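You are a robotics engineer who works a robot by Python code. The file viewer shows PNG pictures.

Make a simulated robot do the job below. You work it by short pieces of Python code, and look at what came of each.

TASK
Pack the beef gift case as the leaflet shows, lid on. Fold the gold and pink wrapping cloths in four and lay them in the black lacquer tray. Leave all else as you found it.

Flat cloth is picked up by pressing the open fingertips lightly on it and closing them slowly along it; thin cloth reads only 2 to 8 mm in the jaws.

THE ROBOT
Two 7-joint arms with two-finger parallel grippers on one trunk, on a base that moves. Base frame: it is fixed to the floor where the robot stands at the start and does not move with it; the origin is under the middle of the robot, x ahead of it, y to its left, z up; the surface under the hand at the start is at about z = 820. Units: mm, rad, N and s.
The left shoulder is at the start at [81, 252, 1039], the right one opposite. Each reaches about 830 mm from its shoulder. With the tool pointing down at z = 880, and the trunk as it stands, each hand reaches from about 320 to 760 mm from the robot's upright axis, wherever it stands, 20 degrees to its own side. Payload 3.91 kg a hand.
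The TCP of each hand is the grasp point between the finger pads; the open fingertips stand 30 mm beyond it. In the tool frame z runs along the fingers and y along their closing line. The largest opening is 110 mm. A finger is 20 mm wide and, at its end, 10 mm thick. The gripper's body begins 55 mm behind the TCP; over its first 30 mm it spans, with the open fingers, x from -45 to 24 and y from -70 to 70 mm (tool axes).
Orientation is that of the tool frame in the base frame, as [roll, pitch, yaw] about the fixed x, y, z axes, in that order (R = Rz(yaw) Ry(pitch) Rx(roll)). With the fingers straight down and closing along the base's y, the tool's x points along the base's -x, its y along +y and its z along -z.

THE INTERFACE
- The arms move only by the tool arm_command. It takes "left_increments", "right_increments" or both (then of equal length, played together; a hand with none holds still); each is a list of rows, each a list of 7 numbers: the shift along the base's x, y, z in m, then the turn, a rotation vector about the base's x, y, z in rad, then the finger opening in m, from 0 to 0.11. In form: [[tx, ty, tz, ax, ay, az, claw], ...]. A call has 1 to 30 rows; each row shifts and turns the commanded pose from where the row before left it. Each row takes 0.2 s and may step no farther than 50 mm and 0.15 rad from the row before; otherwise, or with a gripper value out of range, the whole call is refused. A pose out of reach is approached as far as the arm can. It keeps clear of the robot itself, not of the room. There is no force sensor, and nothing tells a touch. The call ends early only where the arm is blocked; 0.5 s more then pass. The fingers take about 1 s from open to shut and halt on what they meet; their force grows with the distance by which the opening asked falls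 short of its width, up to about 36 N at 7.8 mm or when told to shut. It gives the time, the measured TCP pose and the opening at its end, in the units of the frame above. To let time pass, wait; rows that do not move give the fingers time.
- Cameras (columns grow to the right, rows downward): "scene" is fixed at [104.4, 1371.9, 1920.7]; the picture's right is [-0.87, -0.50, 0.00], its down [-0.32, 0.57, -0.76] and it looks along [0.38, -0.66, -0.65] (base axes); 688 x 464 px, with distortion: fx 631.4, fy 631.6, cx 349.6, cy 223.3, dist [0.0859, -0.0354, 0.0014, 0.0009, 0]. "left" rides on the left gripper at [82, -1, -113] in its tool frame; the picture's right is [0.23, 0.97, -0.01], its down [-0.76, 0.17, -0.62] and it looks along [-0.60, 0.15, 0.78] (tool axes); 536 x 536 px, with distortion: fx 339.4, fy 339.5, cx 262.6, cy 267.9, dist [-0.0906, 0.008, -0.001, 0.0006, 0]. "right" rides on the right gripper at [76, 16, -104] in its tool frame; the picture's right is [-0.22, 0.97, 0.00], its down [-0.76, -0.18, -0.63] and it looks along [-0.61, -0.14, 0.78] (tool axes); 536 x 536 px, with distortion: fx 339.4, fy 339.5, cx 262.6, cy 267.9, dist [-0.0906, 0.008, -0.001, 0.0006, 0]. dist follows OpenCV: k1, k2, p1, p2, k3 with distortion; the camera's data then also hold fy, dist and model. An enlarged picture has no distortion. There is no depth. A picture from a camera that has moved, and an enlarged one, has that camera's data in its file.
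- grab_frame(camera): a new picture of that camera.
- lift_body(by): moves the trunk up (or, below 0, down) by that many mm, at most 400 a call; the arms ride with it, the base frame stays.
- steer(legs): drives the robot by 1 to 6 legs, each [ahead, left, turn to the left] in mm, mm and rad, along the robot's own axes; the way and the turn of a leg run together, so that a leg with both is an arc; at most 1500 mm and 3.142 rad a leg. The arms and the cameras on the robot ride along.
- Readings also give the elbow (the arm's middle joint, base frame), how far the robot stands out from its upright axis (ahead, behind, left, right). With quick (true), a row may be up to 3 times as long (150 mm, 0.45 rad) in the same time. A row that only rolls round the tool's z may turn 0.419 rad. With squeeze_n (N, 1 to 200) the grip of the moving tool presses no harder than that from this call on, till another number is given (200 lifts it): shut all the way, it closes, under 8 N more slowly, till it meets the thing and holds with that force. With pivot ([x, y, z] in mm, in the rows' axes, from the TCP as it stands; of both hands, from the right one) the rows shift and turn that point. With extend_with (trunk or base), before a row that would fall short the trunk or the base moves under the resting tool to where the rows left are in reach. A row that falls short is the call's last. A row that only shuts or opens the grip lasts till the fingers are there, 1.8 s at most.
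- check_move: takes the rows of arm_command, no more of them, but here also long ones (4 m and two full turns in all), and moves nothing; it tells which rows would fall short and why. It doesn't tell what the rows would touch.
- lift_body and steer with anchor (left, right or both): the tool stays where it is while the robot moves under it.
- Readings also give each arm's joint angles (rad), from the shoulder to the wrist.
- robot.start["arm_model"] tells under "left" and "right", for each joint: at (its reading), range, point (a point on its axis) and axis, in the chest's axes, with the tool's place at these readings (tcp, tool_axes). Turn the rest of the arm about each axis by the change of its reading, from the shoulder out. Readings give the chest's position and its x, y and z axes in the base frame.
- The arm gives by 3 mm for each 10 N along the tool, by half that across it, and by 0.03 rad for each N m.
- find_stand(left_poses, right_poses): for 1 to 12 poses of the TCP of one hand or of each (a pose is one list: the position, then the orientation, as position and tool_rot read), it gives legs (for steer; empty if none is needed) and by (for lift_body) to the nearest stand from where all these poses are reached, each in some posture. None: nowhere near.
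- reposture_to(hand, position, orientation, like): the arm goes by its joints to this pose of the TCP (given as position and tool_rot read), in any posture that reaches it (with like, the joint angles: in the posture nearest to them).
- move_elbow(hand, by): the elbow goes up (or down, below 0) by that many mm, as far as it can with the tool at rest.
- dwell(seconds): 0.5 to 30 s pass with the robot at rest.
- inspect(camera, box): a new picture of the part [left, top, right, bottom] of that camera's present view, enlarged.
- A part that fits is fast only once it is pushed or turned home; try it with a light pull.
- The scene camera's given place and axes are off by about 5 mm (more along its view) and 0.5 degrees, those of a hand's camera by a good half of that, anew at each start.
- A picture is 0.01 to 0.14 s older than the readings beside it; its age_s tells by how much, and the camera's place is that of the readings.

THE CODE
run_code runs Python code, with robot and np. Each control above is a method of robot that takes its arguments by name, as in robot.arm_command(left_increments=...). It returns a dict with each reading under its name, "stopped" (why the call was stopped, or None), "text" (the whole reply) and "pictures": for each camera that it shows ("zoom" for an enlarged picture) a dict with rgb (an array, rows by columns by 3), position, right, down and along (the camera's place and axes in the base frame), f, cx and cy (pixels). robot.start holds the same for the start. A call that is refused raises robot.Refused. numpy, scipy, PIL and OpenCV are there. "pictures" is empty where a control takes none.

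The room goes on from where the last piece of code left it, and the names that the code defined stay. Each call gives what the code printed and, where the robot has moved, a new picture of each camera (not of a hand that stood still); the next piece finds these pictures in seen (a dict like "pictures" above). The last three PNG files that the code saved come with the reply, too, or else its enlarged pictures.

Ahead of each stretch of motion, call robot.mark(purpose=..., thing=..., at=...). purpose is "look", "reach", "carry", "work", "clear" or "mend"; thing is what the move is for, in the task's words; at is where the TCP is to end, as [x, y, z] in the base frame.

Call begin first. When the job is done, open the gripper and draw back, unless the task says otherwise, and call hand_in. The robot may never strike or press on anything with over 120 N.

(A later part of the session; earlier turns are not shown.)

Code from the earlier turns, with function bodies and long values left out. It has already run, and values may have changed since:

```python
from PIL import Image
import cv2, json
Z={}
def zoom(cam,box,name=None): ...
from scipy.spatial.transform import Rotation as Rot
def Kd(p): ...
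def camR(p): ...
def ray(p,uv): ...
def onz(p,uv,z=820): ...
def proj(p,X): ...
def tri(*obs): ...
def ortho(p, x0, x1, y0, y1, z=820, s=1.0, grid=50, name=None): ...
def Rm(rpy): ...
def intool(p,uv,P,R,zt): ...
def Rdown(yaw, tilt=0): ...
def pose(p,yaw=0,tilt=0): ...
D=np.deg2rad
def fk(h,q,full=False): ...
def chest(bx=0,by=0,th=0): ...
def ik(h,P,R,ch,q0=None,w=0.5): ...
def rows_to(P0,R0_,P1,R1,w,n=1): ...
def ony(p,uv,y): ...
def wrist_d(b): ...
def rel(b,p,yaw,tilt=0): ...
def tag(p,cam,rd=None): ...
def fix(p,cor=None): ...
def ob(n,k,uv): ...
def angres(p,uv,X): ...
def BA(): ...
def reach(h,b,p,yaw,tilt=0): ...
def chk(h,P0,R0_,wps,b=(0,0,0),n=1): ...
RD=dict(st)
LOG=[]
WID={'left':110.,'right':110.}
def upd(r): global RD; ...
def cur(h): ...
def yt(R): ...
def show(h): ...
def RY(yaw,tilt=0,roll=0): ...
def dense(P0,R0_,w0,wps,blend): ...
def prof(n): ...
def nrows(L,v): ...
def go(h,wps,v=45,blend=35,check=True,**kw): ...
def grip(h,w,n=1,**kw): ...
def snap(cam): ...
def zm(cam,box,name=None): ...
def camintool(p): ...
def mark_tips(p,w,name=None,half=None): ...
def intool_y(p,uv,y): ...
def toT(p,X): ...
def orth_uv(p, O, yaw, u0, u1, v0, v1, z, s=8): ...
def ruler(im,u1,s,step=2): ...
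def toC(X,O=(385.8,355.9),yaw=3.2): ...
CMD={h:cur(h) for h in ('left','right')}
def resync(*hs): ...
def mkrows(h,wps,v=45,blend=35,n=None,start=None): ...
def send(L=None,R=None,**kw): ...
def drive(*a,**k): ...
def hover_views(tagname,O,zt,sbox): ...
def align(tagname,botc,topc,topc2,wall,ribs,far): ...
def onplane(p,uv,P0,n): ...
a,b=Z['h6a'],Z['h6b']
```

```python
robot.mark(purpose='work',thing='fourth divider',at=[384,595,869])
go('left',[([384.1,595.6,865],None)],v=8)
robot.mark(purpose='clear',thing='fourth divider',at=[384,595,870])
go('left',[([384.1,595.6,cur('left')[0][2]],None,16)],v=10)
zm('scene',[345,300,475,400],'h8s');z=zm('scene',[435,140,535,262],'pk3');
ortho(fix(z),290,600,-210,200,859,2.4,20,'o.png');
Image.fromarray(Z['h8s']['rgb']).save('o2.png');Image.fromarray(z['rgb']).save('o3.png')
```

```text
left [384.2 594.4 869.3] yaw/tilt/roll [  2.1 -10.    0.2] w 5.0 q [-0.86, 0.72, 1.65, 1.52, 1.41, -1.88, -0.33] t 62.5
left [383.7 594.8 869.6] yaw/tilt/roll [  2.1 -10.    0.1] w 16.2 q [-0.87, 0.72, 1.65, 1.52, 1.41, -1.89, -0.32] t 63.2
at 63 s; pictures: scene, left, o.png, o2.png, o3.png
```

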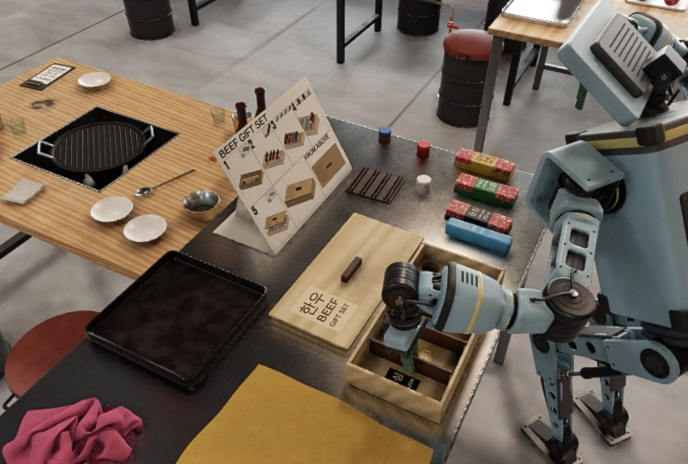

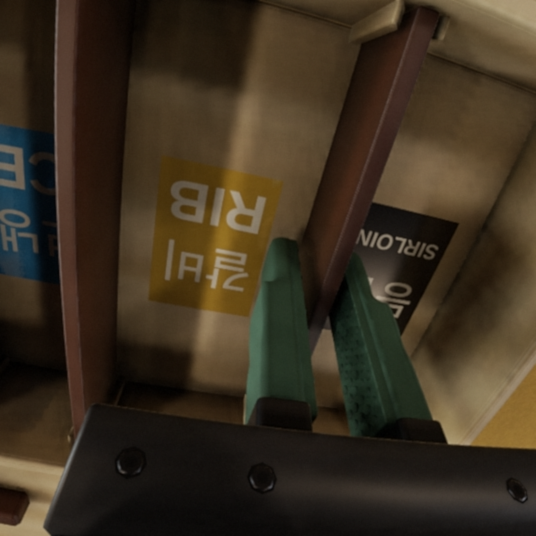

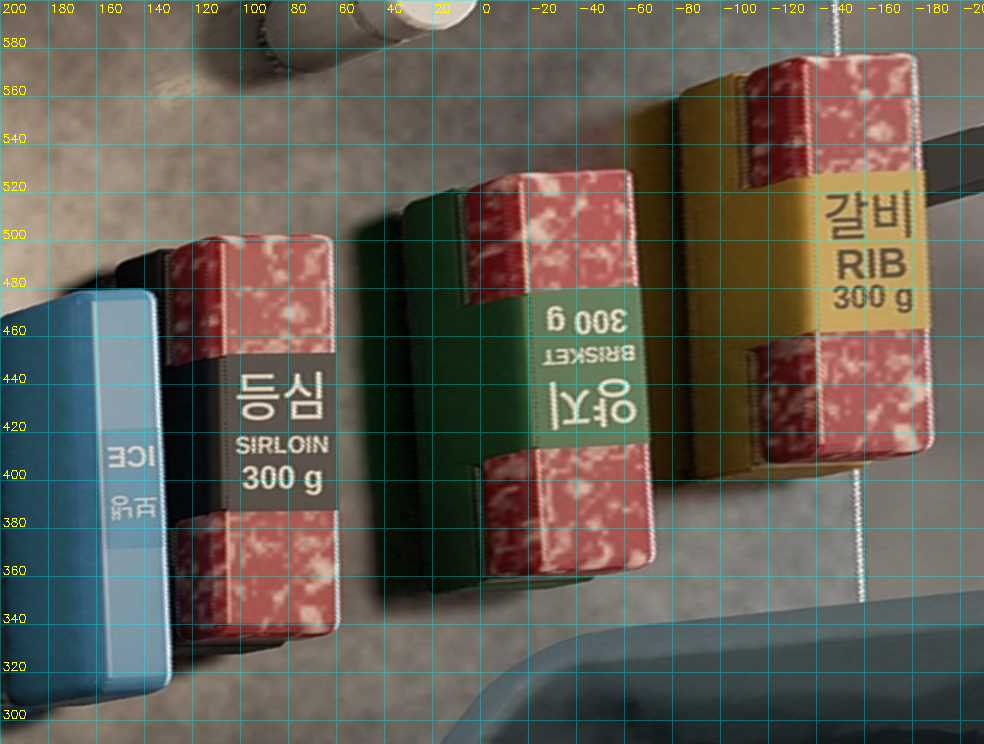

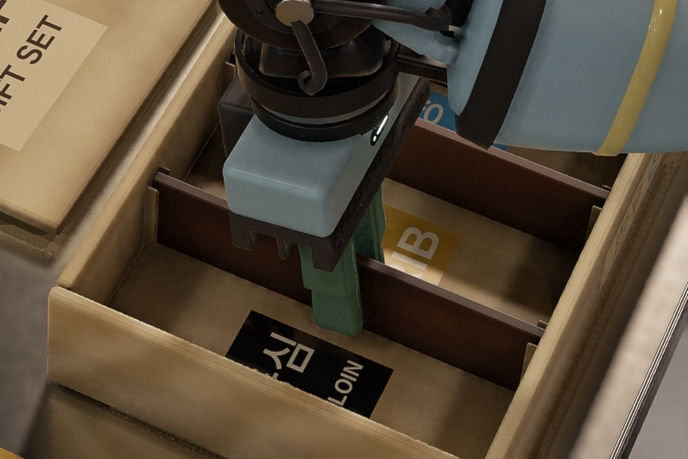

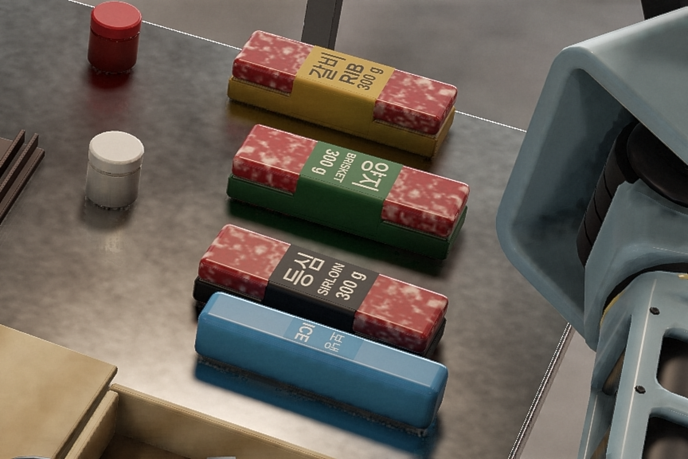

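```python
lf=fix(Z['lf']);A_=onz(lf,(320,449),822);B_=onz(lf,(505,235),822);C_=onz(lf,(169,199),1079)
ex=(B_-A_)/np.linalg.norm(B_-A_);ey=C_-A_;ey-=ex*(ey@ex);ey/=np.linalg.norm(ey)
def leaf(p,u0,u1,v0,v1,s):
    U,V=np.meshgrid(u0+np.arange(int((u1-u0)*s))/s,v1-np.arange(int((v1-v0)*s))/s)
    uv=proj(p,(A_+U[...,None]*ex+V[...,None]*ey).reshape(-1,3)).reshape(*U.shape,2).astype('f')
    return cv2.remap(p['rgb'],uv[...,0],uv[...,1],cv2.INTER_CUBIC)
z=fix(zm('scene',[268,85,345,165]));Image.fromarray(leaf(z,205,430,125,275,5)).save('o.png')
z=fix(zm('scene',[245,140,352,250]));Image.fromarray(leaf(z,0,430,0,140,3)).save('o2.png')
```

```text
at 63 s; pictures: o.png, o2.png
```

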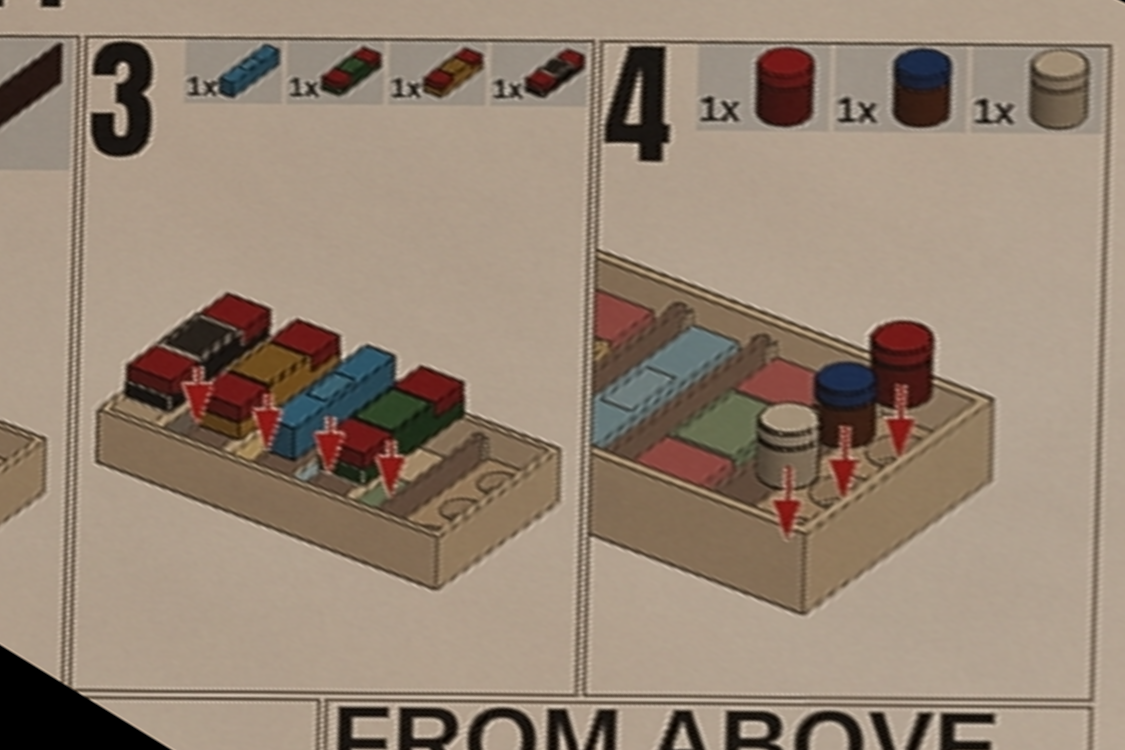

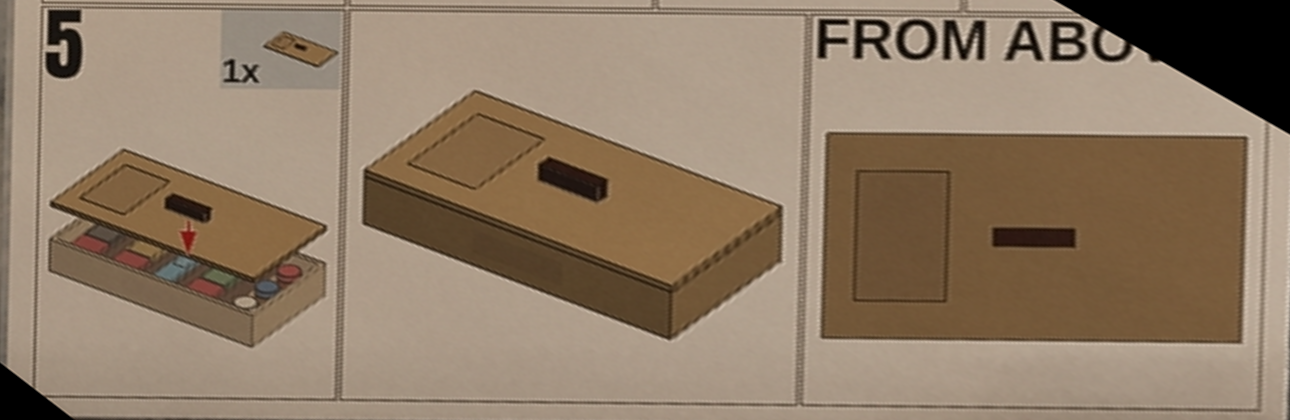

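```python
def intool_x(p,uv,x):
    o,v=ray(fix(p),uv);o=(o-p['P'])@p['R'];v=v@p['R'];return o+v*(x-o[0])/v[0]
for uv in ((215,132),(285,143),(330,178),(397,340),(478,375),(536,490)): print(uv,intool_x(Z['Lf2'],uv,10))
for uv in ((281,81),(305,83),(335,100),(355,200),(394,222),(415,310),(468,510)): print(uv,intool_x(Z['D3b'],uv,10))
PK=[([396,147,873],2),([446,-45,873],3),([495,-162,873],2),([420,84,873],1)]
PL_=[([384,477,881],2),([387,402,881],2),([381,553,881],2),([377,637,881],2)]
P0,R0_=cur('left');b0=RD['robot x, y, heading']
def chk2(h,wps,b,n=2,start=None):
    # path for stand b, mapped into the present stand
    b0=RD['robot x, y, heading'];Rz=Rot.from_euler('z',b0[2]-D(b[2])).as_matrix();P0,R0_=start or cur(h);rows=[]
    for w in wps:
        P1=Rz@(np.array(w[0],float)-[b[0],b[1],0])+[b0[0],b0[1],0];R1=Rz@RY(*w[1:]);rows+=rows_to(P0,R0_,P1,R1,50,n);P0,R0_=P1,R1
    return robot.check_move(**{h+'_increments':rows})['text']
up=lambda w,z=950:([w[0][0],w[0][1],z],w[1])
for b in [(0,-30,0),(-30,-80,-5),(-40,-100,-10),(-60,-100,-15),(-80,-30,-20),(-100,-30,-33),(-40,-150,0)]:
    ch=chest(b[0],b[1],D(b[2]));sh=ch[0]+ch[1]@np.array([20,252,0])
    print(b,sh,[int(np.linalg.norm(np.array(p)+[0,0,190]-sh)) for p,_ in PK+PL_])
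    print('  ',chk2('left',[up(PL_[2]),up(PK[0]),PK[0],up(PK[0]),up(PL_[0]),PL_[0],up(PL_[0]),up(PK[2]),PK[2],up(PK[2]),up(PL_[3]),PL_[3]],b))
```

```text
(215, 132) [10.  55.6 29.4]
(285, 143) [10.  61.9 30.1]
(330, 178) [10.  64.7 25.7]
(397, 340) [10.  64.   3.3]
(478, 375) [10.  69.4  0.8]
(536, 490) [ 10.   69.4 -11.8]
(281, 81) [10.  13.3 29.7]
(305, 83) [10.  17.4 30.5]
(335, 100) [10.  21.9 27.4]
(355, 200) [10.  21.5  4. ]
(394, 222) [10.  26.6  0.8]
(415, 310) [ 10.   26.3 -15. ]
(468, 510) [ 10.   26.5 -41.8]
(0, -30, 0) [  80.9  222.  1038.6] [324, 453, 565, 366, 397, 356, 447, 510]
   left hand would fall short: row 16, 17, 18, 19, 20, 21 (row 16: joint 2 at its end (1 is at the shoulder); short by 248.0 mm and 0.0 rad; another posture of the arm reaches the last pose; with extend_with the robot looks for a place from which the rows are in reach)
(-30, -80, -5) [  72.5  164.  1038.6] [324, 428, 534, 357, 442, 395, 497, 563]
   left hand would fall short: row 16, 17, 18, 19, 20, 21 (row 16: joint 2 at its end (1 is at the shoulder); short by 166.0 mm and 0.0 rad; another posture of the arm reaches the last pose; with extend_with the robot looks for a place from which the rows are in reach)
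(-40, -100, -10) [  83.4  134.1 1038.6] [313, 405, 507, 341, 457, 406, 514, 583]
   left hand would fall short: row 16, 17, 18, 19, 20, 21 (row 16: joint 2 at its end (1 is at the shoulder); short by 105.0 mm and 0.0 rad; another posture of the arm reaches the last pose; with extend_with the robot looks for a place from which the rows are in reach)
(-60, -100, -15) [  83.3  122.5 1038.6] [314, 400, 501, 339, 465, 413, 524, 593]
   left hand would fall short: row 16, 17, 18, 19, 20, 21 (row 16: joint 2 at its end (1 is at the shoulder); short by 66.0 mm and 0.0 rad; another posture of the arm reaches the last pose; with extend_with the robot looks for a place from which the rows are in reach)
(-80, -30, -20) [  82.2  179.1 1038.6] [316, 428, 536, 351, 425, 378, 479, 545]
   left hand would fall short: row 16, 17, 18, 19, 20, 21 (row 16: joint 2 at its end (1 is at the shoulder); short by 93.0 mm and 0.0 rad; another posture of the arm reaches the last pose; with extend_with the robot looks for a place from which the rows are in reach)
(-100, -30, -33) [ 105.1  137.3 1038.6] [292, 387, 492, 320, 440, 388, 499, 569]
   every row is in reach
(-40, -150, 0) [  40.9  102.  1038.6] [358, 431, 525, 380, 509, 459, 565, 632]
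   left hand would fall short: row 16, 17, 18, 19, 20, 21 (row 16: joint 2 at its end (1 is at the shoulder); short by 150.0 mm and 0.0 rad; another posture of the arm reaches the last pose; with extend_with the robot looks for a place from which the rows are in reach)
at 63 s; pictures: scene
```

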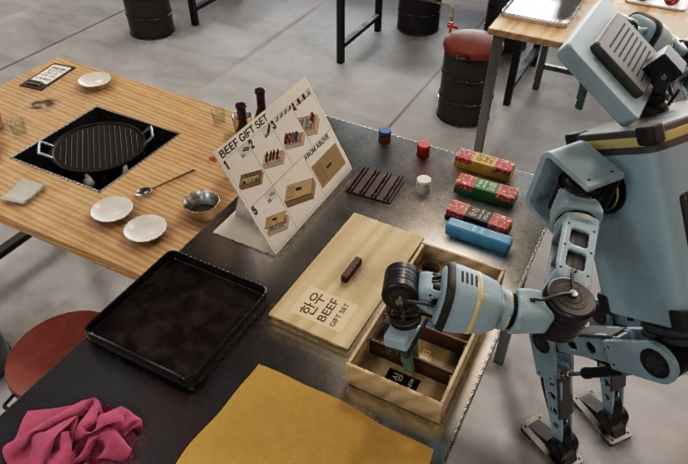

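```python
robot.mark(purpose='reach',thing='ice pack',at=[399,147,872])
go('left',[([390,595,945],RY(2,-7),20),([460,400,950],RY(2),35),([499,147,935],RY(2),44)],blend=40)
drive(-98,-30,-32.6)
show('left');p=snap('left');print(camintool(p))
ortho(fix(p),290,520,20,300,859,3,20,'o.png');
```

```text
left [498.5 146.8 935.1] yaw/tilt/roll [ 2.3 -0.2  0.4] w 43.4 q [-0.85, 1.48, 1.77, 2.33, 1.8, -1.82, 1.31] t 66.6
t: 68.3
left_position: [402.0, 145.5, 935.0]
left_tool_rot: [3.14, -0.005, -3.103]
left_width: 43.4
left_joint angles: [-0.848, 1.478, 1.766, 2.33, 1.799, -1.82, 1.302]
left_elbow: [285.1, 419.0, 1044.0]
right_position: [174.8, -369.4, 1028.4]
right_tool_rot: [3.136, -0.005, 2.571]
right_width: 110.0
right_joint angles: [2.262, 0.581, -1.1, 2.016, -1.236, 1.995, -1.609]
right_elbow: [-6.1, -580.0, 1082.1]
trunk travel left (down, up): [-299.0, 215.0]
robot x, y, heading: [-94.3, -30.1, -0.564]
stands out: [460.0, 320.0, 650.0, 480.0]
chest position: [-42.4, -67.7, 1049.1]
chest axes: [[0.7015, -0.448, -0.5543], [0.5381, 0.8429, -0.0002], [0.4673, -0.2982, 0.8323]]
left [402.  145.5 935. ] yaw/tilt/roll [ 2.2 -0.3  0.1] w 43.4 q [-0.85, 1.48, 1.77, 2.33, 1.8, -1.82, 1.3] t 68.3
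(array([  92.3,  -25.7, -100.2]), array([-38.3,   0.1,  76.6]))
at 68 s; pictures: scene, right, left, o.png
```

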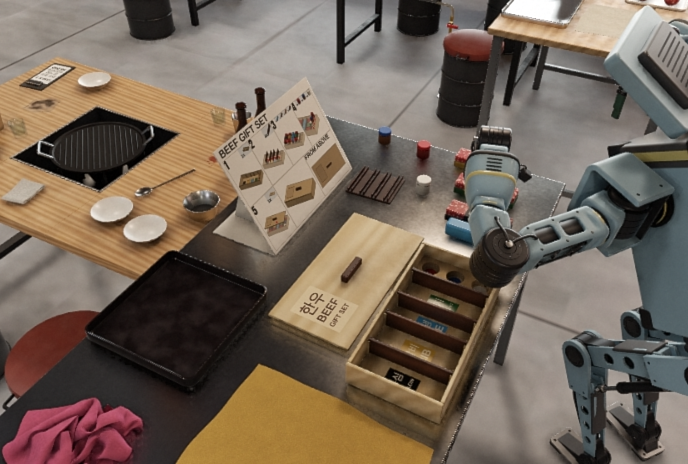

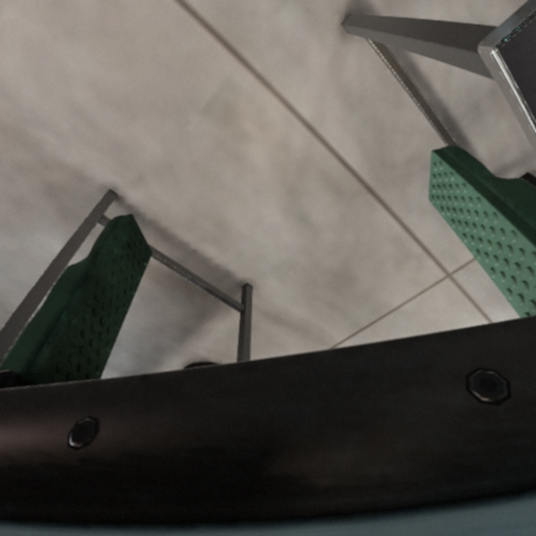

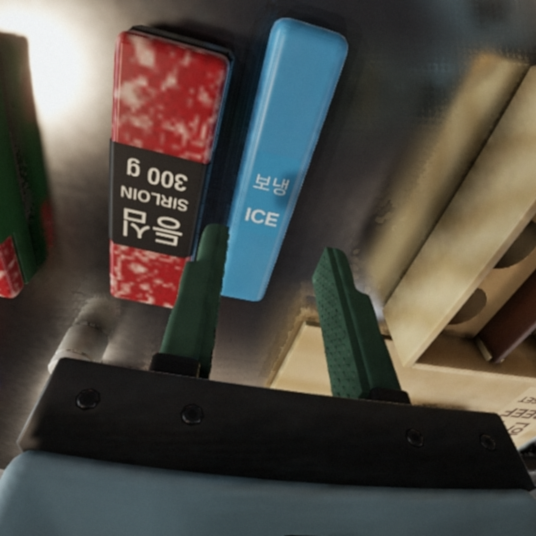

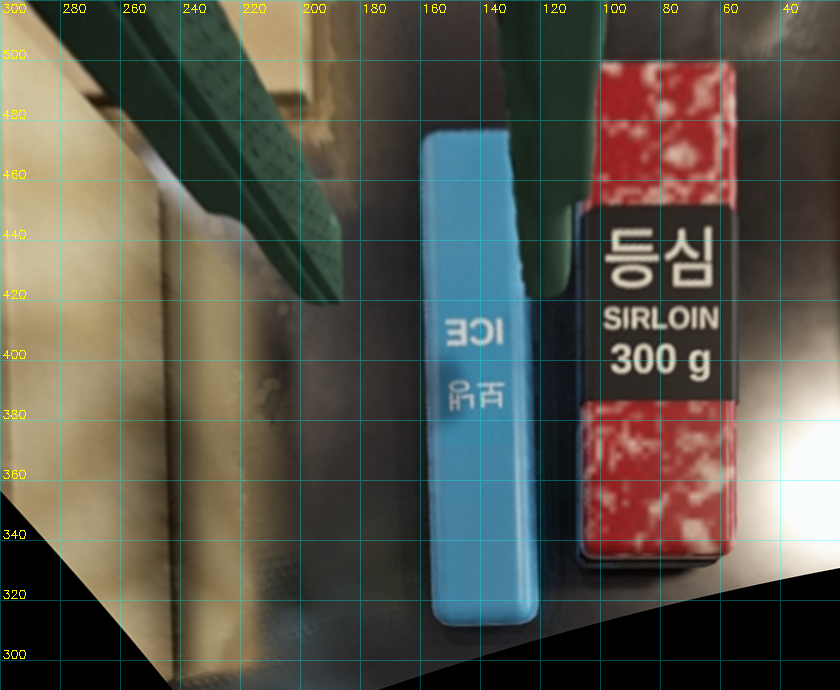

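```python
go('left',[([394.5,141,900],RY(1.6),42),([394.5,141,871],None,42)],v=20,blend=8)
grip('left',0)
robot.mark(purpose='carry',thing='ice pack',at=[387,476,880])
go('left',[([394.5,141,960],None,0),([387,476,960],RY(2.2)),([387,476,940],None)],blend=30)
p=snap('left');print(camintool(p))
def tool_ortho(p,z,name=None,u=(-115,115),v=(-90,90),s=3.5):
    P=p['P'];yaw=yt(p['R'])[0]
    im=orth_uv(fix(p),P[:2],yaw,u[0],u[1],v[0],v[1],z,s);ov=im.copy();H,W=im.shape[:2]
    for a in range(int(np.ceil(u[0]/10))*10,int(u[1])+1,10):
        r=int(round((u[1]-a)*s));cv2.line(ov,(0,r),(W,r),(0,255,255) if a else (0,255,0),1)
    for a in range(int(np.ceil(v[0]/10))*10,int(v[1])+1,10):
        c=int(round((v[1]-a)*s));cv2.line(ov,(c,0),(c,H),(0,255,255) if a else (0,255,0),1)
    im=cv2.addWeighted(ov,.22,im,.78,0)
    for a in range(int(np.ceil(u[0]/20))*20,int(u[1])+1,20): cv2.putText(im,str(a),(2,int((u[1]-a)*s)+4),0,.4,(255,255,0),1)
    for a in range(int(np.ceil(v[0]/20))*20,int(v[1])+1,20): cv2.putText(im,str(a),(int((v[1]-a)*s)-8,12),0,.4,(255,255,0),1)
    if name: Image.fromarray(im).save(name)
    return im
Image.fromarray(np.hstack([tool_ortho(p,870,v=(-130,130),s=3),tool_ortho(p,p['P'][2]-13,v=(-50,50),s=3)])).save('o.png')
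```

```text
left [393.7 140.1 888.1] yaw/tilt/roll [1.5 0.5 1.4] w 42.8 q [-0.9, 1.46, 1.64, 2.39, 1.66, -1.7, 1.31] t 69.6
left [392.9 138.5 889. ] yaw/tilt/roll [1.4 0.1 0.2] w 0.0 q [-0.84, 1.45, 1.59, 2.39, 1.68, -1.69, 1.3] t 70.6
left [386.3 476.5 939.4] yaw/tilt/roll [ 2.3 -0.1 -0.2] w 0.0 q [-0.92, 0.88, 1.84, 1.78, 1.6, -1.9, 0.12] t 73.4
(array([ 97.8, -39.1, -94.1]), array([-38. ,  -0.2,  76.9]))
at 73 s; pictures: scene, left, o.png
```

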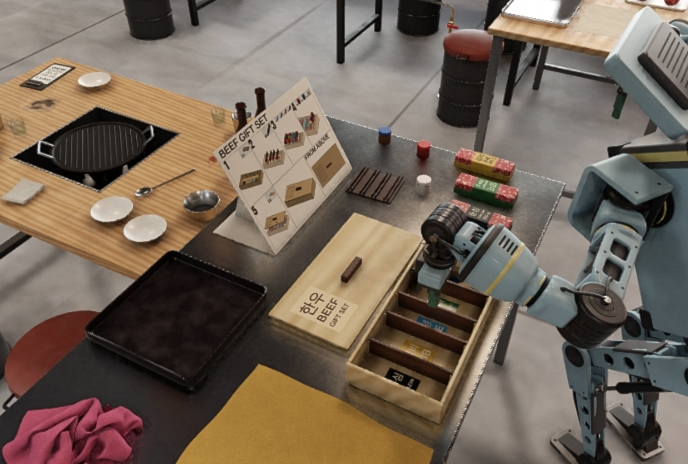

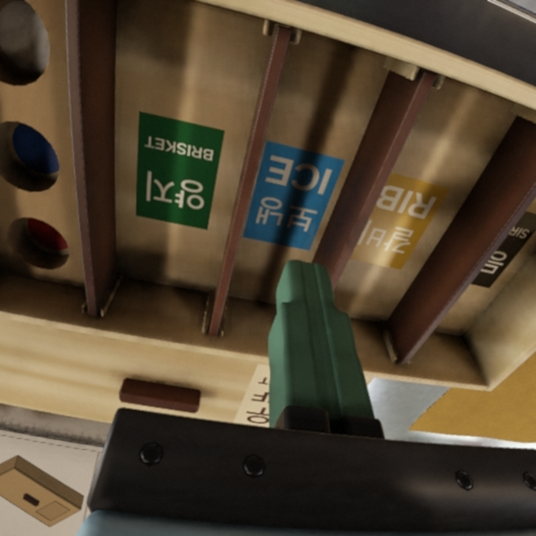

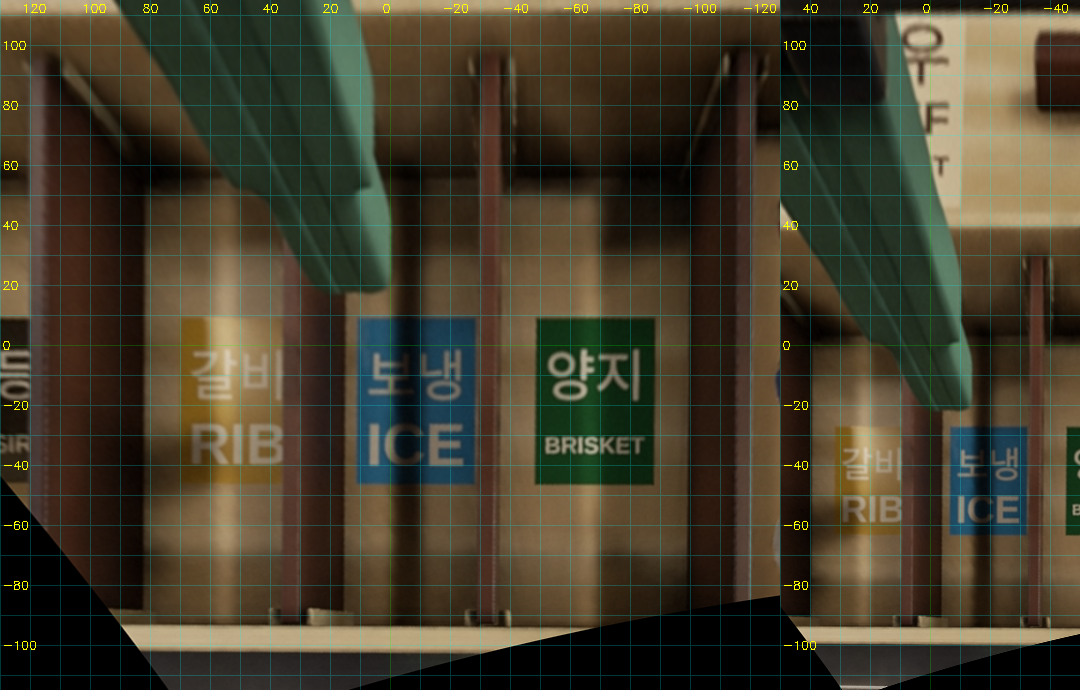

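```python
import os,glob
fs=sorted(glob.glob('*'),key=os.path.getmtime);print(fs[-16:])
```

```text
['now.json', 'printed.txt', 'o3.png', 'o2.png', 'o.png', 'pics']
at 73 s; pictures: none, as the robot has not moved
```

```python
fs=sorted(glob.glob('pics/*'));print(fs[-20:])
```

```text
['pics/313_right.json', 'pics/313_right.png', 'pics/313_scene.json', 'pics/313_scene.png', 'pics/317_left.json', 'pics/317_left.png', 'pics/318_left.json', 'pics/318_left.png', 'pics/318_right.json', 'pics/318_right.png', 'pics/318_scene.json', 'pics/318_scene.png', 'pics/324_left.json', 'pics/324_left.png', 'pics/325_left.json', 'pics/325_left.png', 'pics/325_right.json', 'pics/325_right.png', 'pics/325_scene.json', 'pics/325_scene.png']
at 73 s; pictures: none, as the robot has not moved
```

```python
robot.mark(purpose='mend',thing='ice pack',at=[395,141,930])
go('left',[([388,440,950],None,10),([394.5,141,950],RY(1.6),44),([394.5,141,925],None,44)],blend=25)
p=snap('left');print(camintool(p))
a=ortho(fix(p),290,520,20,260,859,3,20)
Image.fromarray(a).save('o.png');zm('scene',[435,140,535,262]);
```

```text
left [393.7 140.3 924.7] yaw/tilt/roll [ 1.7 -0.2  0.1] w 44.0 q [-0.94, 1.47, 1.82, 2.37, 1.78, -1.78, 1.32] t 76.0
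(array([  92. ,  -24. , -100.8]), array([-38.4,   0.1,  76.6]))
at 76 s; pictures: scene, left, o.png
```

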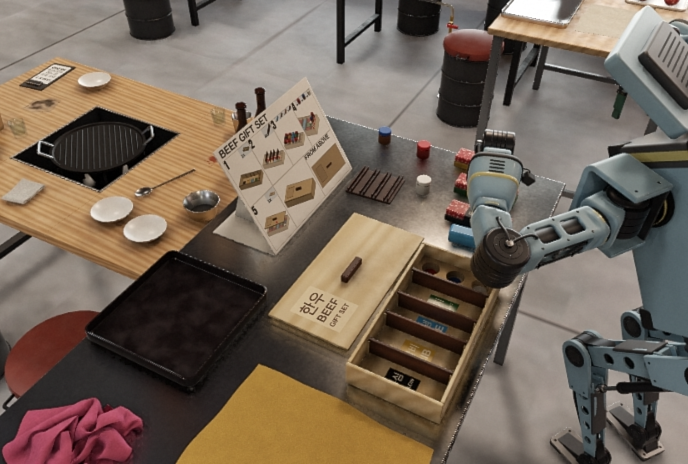

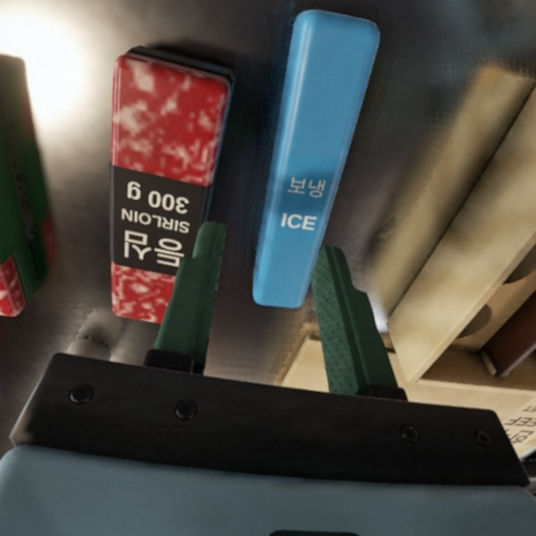

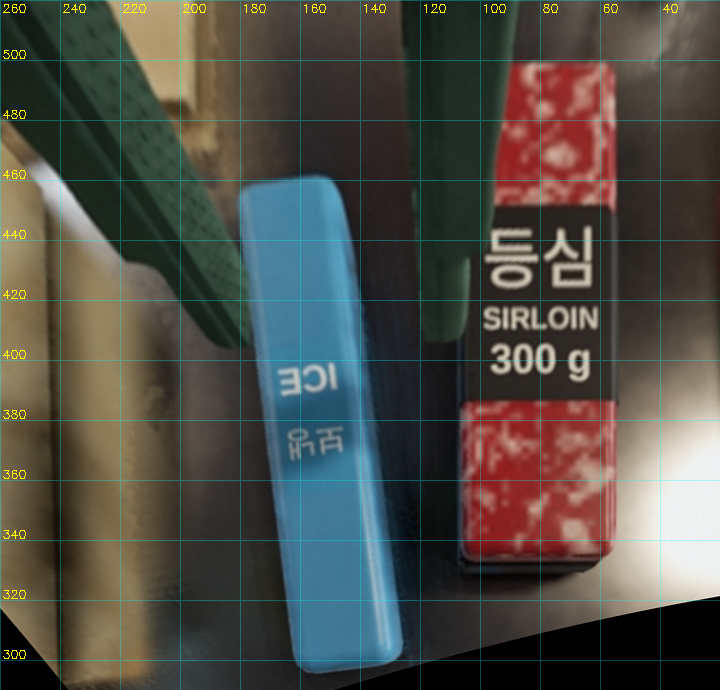

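```python
for r in LOG[-8:]: print(r['t'],r['left_position'],r['left_elbow'],r['left_width'])
f=fix(p)
c=np.array([379.2,155.0])
go('left',[([*c,905],RY(7.3),58)],v=15)
p=snap('left');Image.fromarray(tool_ortho(p,858)).save('o.png')
```

```text
68.3 [402.0, 145.5, 935.0] [285.1, 419.0, 1044.0] 43.4
68.3 [402.0, 145.5, 935.0] [285.1, 419.0, 1044.0] 43.4
69.6 [393.7, 140.1, 888.1] [281.0, 421.1, 1040.1] 42.8
70.6 [392.9, 138.5, 889.0] [279.1, 421.9, 1037.8] 0.0
73.4 [386.3, 476.5, 939.4] [93.9, 469.8, 1032.0] 0.0
73.4 [386.3, 476.5, 939.4] [93.9, 469.8, 1032.0] 0.0
76.0 [393.7, 140.3, 924.7] [283.0, 418.9, 1045.0] 44.0
76.0 [393.7, 140.3, 924.7] [283.0, 418.9, 1045.0] 44.0
left [378.  154.1 904.4] yaw/tilt/roll [ 7.3 -0.1 -0. ] w 58.0 q [-0.86, 1.39, 1.69, 2.44, 1.74, -1.74, 1.39] t 77.5
at 77 s; pictures: scene, left, o.png
```

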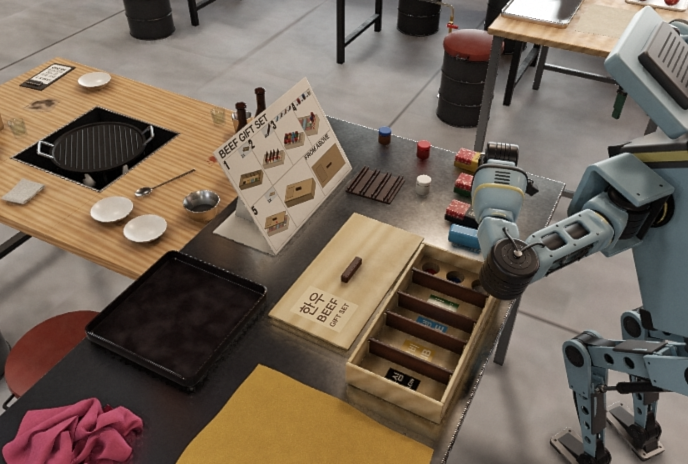

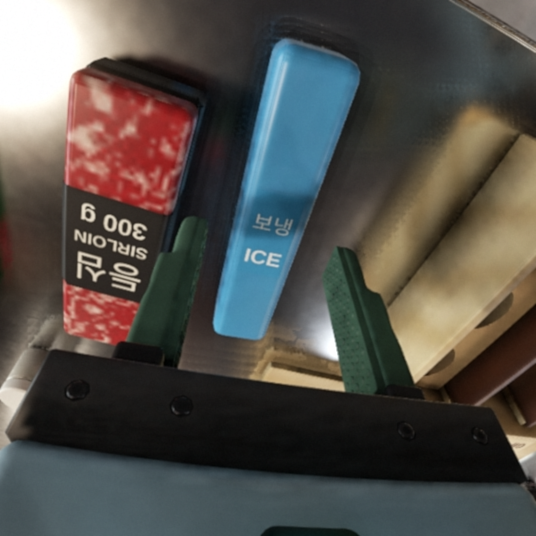

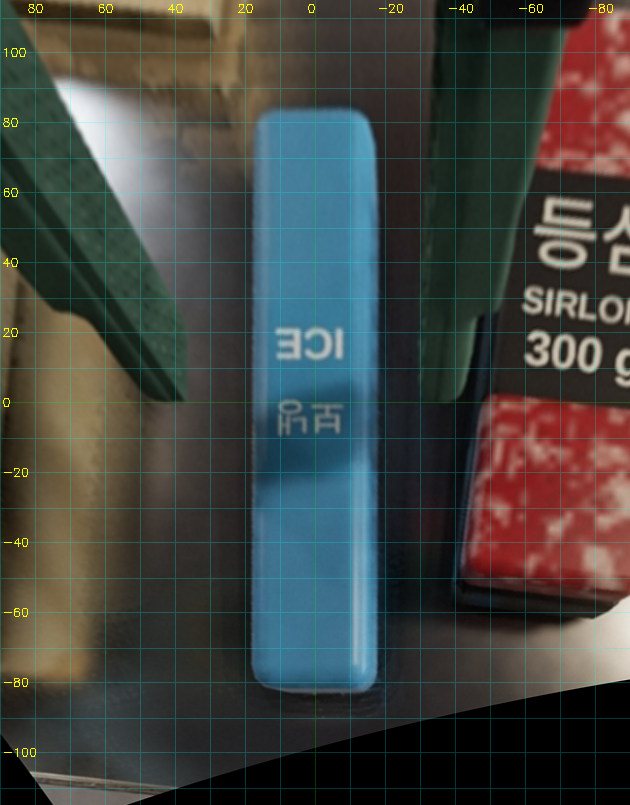

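```python
def ok(h,tol=3.0):
    e=cur(h)[0]-CMD[h][0]
    if np.linalg.norm(e)>tol: raise RuntimeError('off by %s'%e)
robot.mark(purpose='reach',thing='ice pack',at=[379,155,871])
go('left',[([*c,871],None,56)],v=14);ok('left')
grip('left',0);assert 30<RD['left_width']<38
robot.mark(purpose='carry',thing='ice pack',at=[388,476,880])
go('left',[([*c,960],None,0),([388.5,476.3,960],RY(2.3)),([388.5,476.3,935],None)],blend=30)
p=snap('left');print(camintool(p))
Image.fromarray(np.hstack([tool_ortho(p,870,v=(-130,130),s=3),tool_ortho(p,p['P'][2]-13,v=(-50,50),s=3)])).save('o.png')
```

```text
left [378.4 154.2 870.9] yaw/tilt/roll [ 7.3 -0.3  0.1] w 56.0 q [-0.86, 1.37, 1.55, 2.45, 1.64, -1.66, 1.38] t 78.8
left [378.3 154.3 870.9] yaw/tilt/roll [ 7.3 -0.3  0.1] w 35.6 q [-0.86, 1.37, 1.55, 2.45, 1.64, -1.66, 1.38] t 80.0
left [388.1 475.6 934.8] yaw/tilt/roll [ 2.5 -0.2  0.1] w 35.6 q [-0.9, 0.88, 1.82, 1.78, 1.58, -1.89, 0.13] t 83.0
(array([ 97.4, -39. , -94.3]), array([-38. ,  -0.2,  76.9]))
at 83 s; pictures: scene, left, o.png
```

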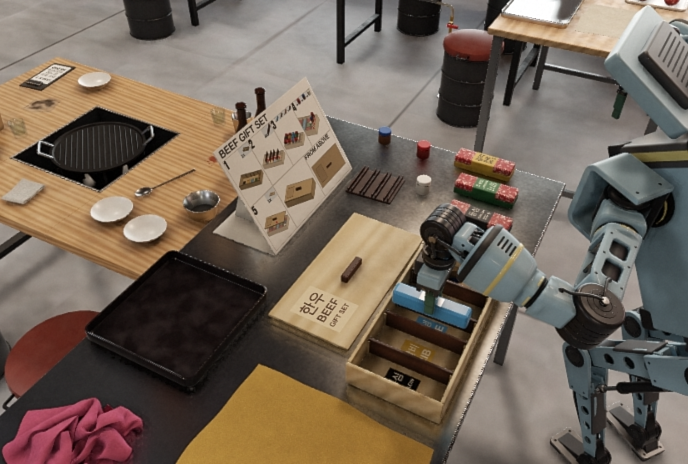

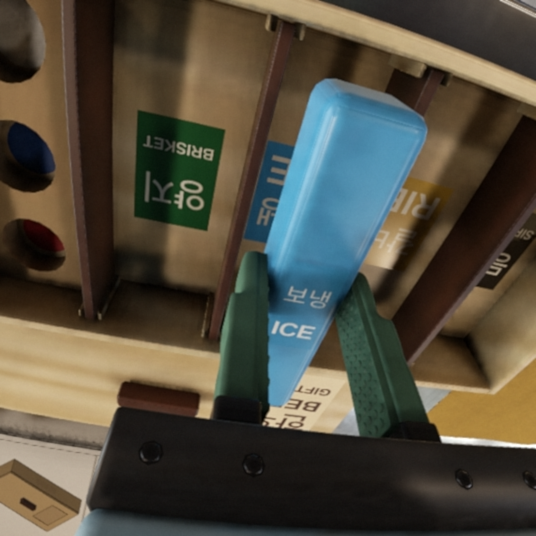

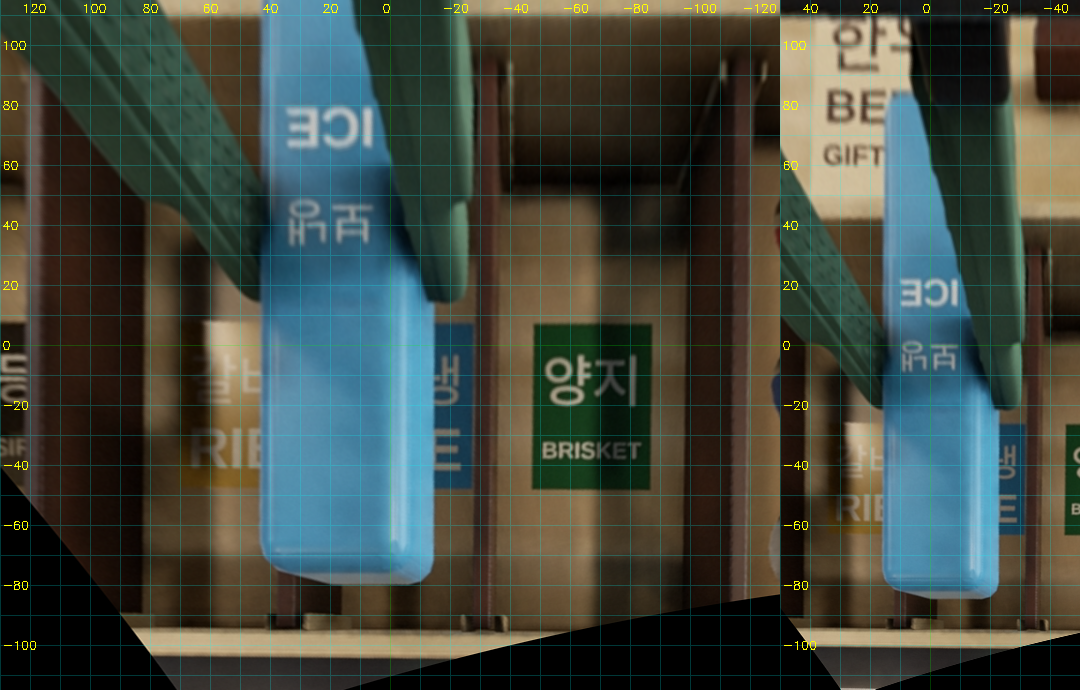

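```python
go('left',[([388.6,476.7,915],RY(2.3)),([388.6,476.7,892],None)],v=12,blend=3);ok('left')
go('left',[([388.6,476.7,877],None)],v=7)
zm('scene',[375,280,489,356]);
```

```text
left [388.  476.3 892. ] yaw/tilt/roll [ 2.5 -0.3  0.1] w 35.6 q [-0.86, 0.85, 1.68, 1.8, 1.54, -1.79, 0.12] t 84.3
left [387.7 476.4 878.6] yaw/tilt/roll [ 2.3  0.2 -0.1] w 35.6 q [-0.84, 0.84, 1.64, 1.81, 1.52, -1.76, 0.11] t 85.5
at 86 s; pictures: scene, left, 346_zoom.png
```

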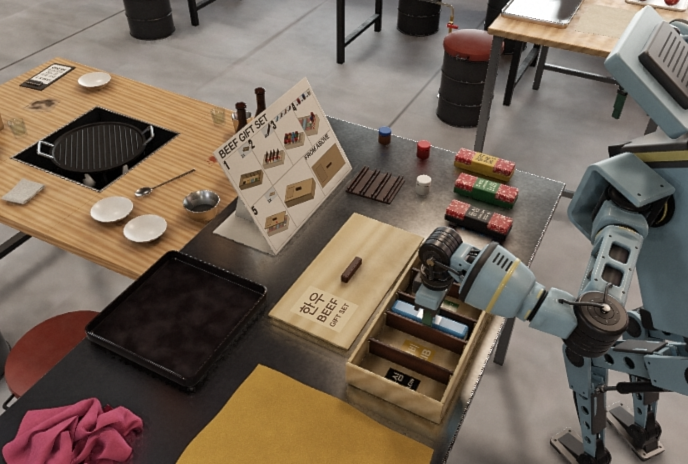

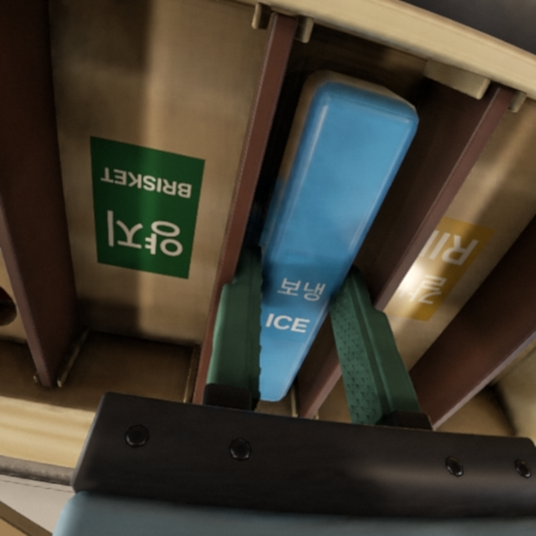

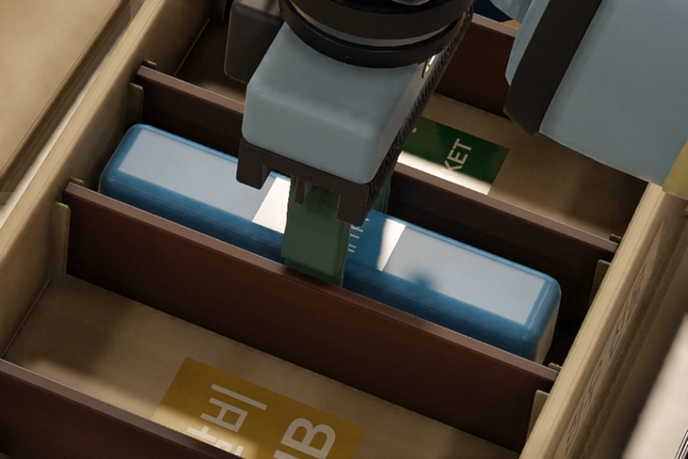

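```python
def mkrows(h,wps,v=45,blend=35,n=None,start=None):
    P0,R0_=start or CMD[h];L,at=dense(P0,R0_,WID[h],wps,blend)
    # per-leg speeds (4th entry of a waypoint), smoothed so that the speed changes gently
    Ps=[P0]+[np.array(w[0],float) for w in wps];Rs=[R0_]
    for w in wps: Rs.append(Rs[-1] if len(w)<2 or w[1] is None else w[1])
    S=np.cumsum([max(np.linalg.norm(Ps[i+1]-Ps[i]),330*np.linalg.norm(Rot.from_matrix(Rs[i+1]@Rs[i].T).as_rotvec()),1e-3) for i in range(len(wps))])
    ss=np.linspace(0,L,600);ds=ss[1];vs=np.array([(lambda w:w[3] if len(w)>3 else v)(wps[min(np.searchsorted(S,s),len(wps)-1)]) for s in ss],float)
    acc=16.;vs[0]=min(vs[0],9);vs[-1]=min(vs[-1],6)
    for i in range(1,600): vs[i]=min(vs[i],np.sqrt(vs[i-1]**2+2*acc*ds))
    for i in range(598,-1,-1): vs[i]=min(vs[i],np.sqrt(vs[i+1]**2+2*acc*ds))
    t=np.r_[0,np.cumsum(ds*2/(vs[1:]+vs[:-1]))];n=n or max(1,int(np.ceil(t[-1]-1e-6)));rows=[]
    for s in np.interp(np.linspace(0,t[-1],n+1)[1:],t,ss):
        P,R,w=at(s);rows.append([*map(float,(P-P0)/1000),*map(float,Rot.from_matrix(R@R0_.T).as_rotvec()),float(np.clip(w/1000,0,.11))]);P0,R0_=P,R
    return rows
def pack_to(name,src,yaw,dst,wopen=76):
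    P=CMD['left'][0];w=WID['left']
    robot.mark(purpose='reach',thing=name,at=[*src,871])
    go('left',[([P[0],P[1],912],None,w,14),([P[0],P[1],950],None,w),([*src,950],RY(yaw),wopen),([*src,905],None,wopen,30),([*src,871],None,wopen,14)],blend=22);ok('left')
    grip('left',0);assert 44<RD['left_width']<57
    robot.mark(purpose='carry',thing=name,at=[*dst,879])
    go('left',[([*src,962],None,0),([*dst,962],RY(2.3)),([*dst,933],None,0,20)],blend=28)
    p=snap('left')
    Image.fromarray(np.hstack([tool_ortho(p,870,v=(-130,130),s=3),tool_ortho(p,p['P'][2]-12,v=(-50,50),s=3)])).save('o.png')
robot.mark(purpose='clear',thing='ice pack',at=[388,476,940])
go('left',[([388.4,476.7,879],None,40)],v=10)
pack_to('brisket pack',[444,-49],3,[391.6,401.0])
```

```text
left [387.6 476.6 878.4] yaw/tilt/roll [ 2.3  0.2 -0.1] w 40.0 q [-0.84, 0.84, 1.64, 1.81, 1.52, -1.76, 0.11] t 86.1
left [442.4 -49.8 870.6] yaw/tilt/roll [ 3.1 -0.1  0.2] w 76.2 q [-0.84, 2.12, 1.47, 2.05, 1.65, -1.56, 1.64] t 90.7
left [442.3 -49.8 870.7] yaw/tilt/roll [ 3.1 -0.1  0.2] w 53.5 q [-0.84, 2.12, 1.47, 2.05, 1.65, -1.56, 1.64] t 91.9
left [391.  400.9 932.8] yaw/tilt/roll [ 2.2 -0.2  0.1] w 53.5 q [-0.84, 0.92, 1.8, 2.0, 1.63, -1.92, 0.38] t 95.6
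at 96 s; pictures: scene, left, o.png
```

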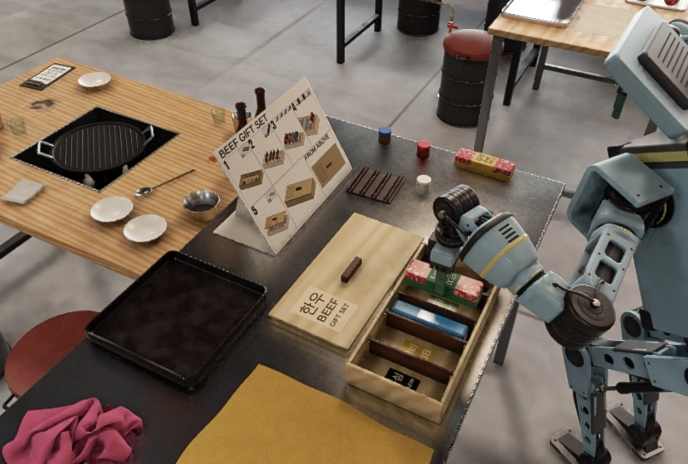

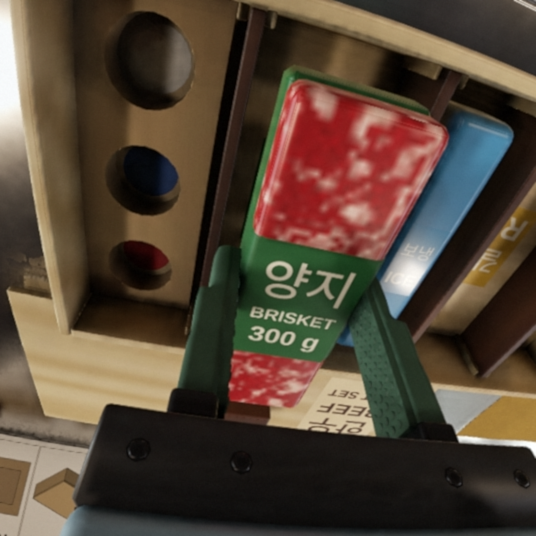

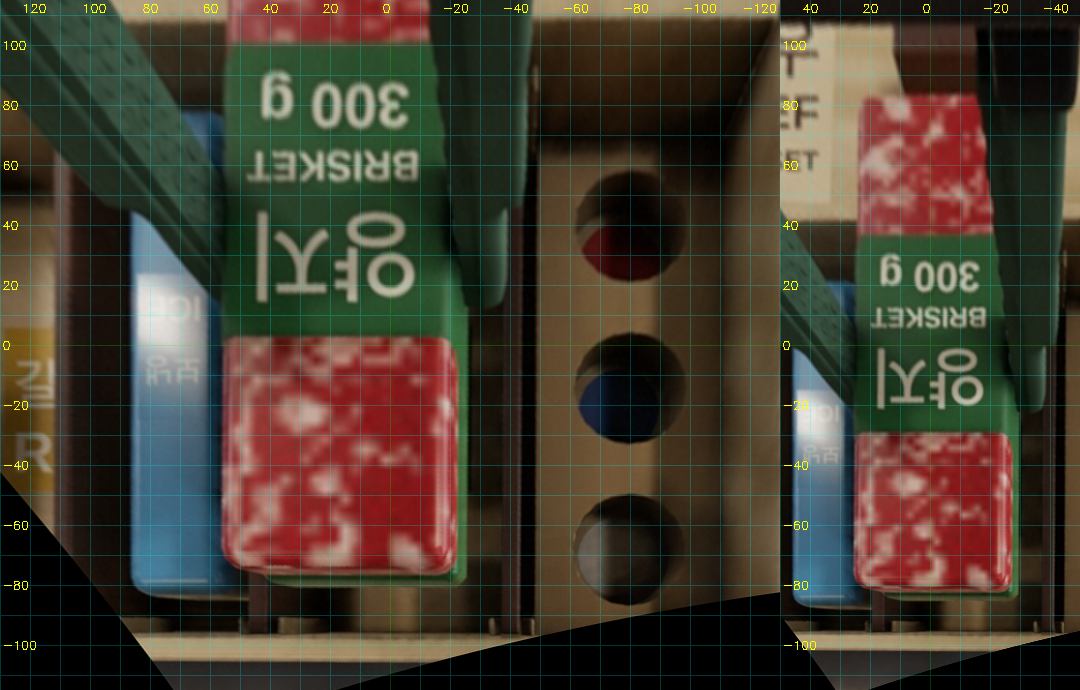

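```python
def set_pack(name,dst,wopen=58):
    go('left',[([*dst,926],RY(2.2),0,6),([*dst,892],None,0,11)],blend=2);ok('left')
    go('left',[([*dst,876.5],None)],v=8)
    zc=cur('left')[0][2];assert zc<881.5
    robot.mark(purpose='clear',thing=name,at=[*dst,940])
    go('left',[([*dst,zc+.5],None,wopen)],v=10)
set_pack('brisket pack',[390.2,403.1])
pack_to('rib pack',[493,-166],2.2,[384.5,552.5])
```

```text
left [389.  403.1 891.8] yaw/tilt/roll [ 2.3 -0.2  0. ] w 53.5 q [-0.82, 0.88, 1.66, 2.02, 1.57, -1.81, 0.36] t 97.0
left [389.3 403.2 877.7] yaw/tilt/roll [ 2.4 -0.  -0.1] w 53.5 q [-0.81, 0.87, 1.62, 2.02, 1.55, -1.78, 0.36] t 97.7
left [389.3 403.  877.7] yaw/tilt/roll [ 2.3  0.1 -0.1] w 57.4 q [-0.81, 0.87, 1.62, 2.02, 1.55, -1.78, 0.36] t 98.3
left [ 491.6 -165.6  870.3] yaw/tilt/roll [ 2.2  0.  -0. ] w 75.6 q [-0.88, 2.48, 1.49, 1.6, 1.66, -1.55, 1.54] t 103.1
left [ 491.6 -165.5  870.7] yaw/tilt/roll [ 2.2  0.  -0. ] w 53.5 q [-0.88, 2.48, 1.49, 1.6, 1.66, -1.55, 1.54] t 104.1
left [382.6 554.  932.1] yaw/tilt/roll [2.3 0.2 0. ] w 53.5 q [-0.91, 0.89, 1.82, 1.51, 1.5, -1.87, -0.15] t 108.9
at 109 s; pictures: scene, left, o.png
```

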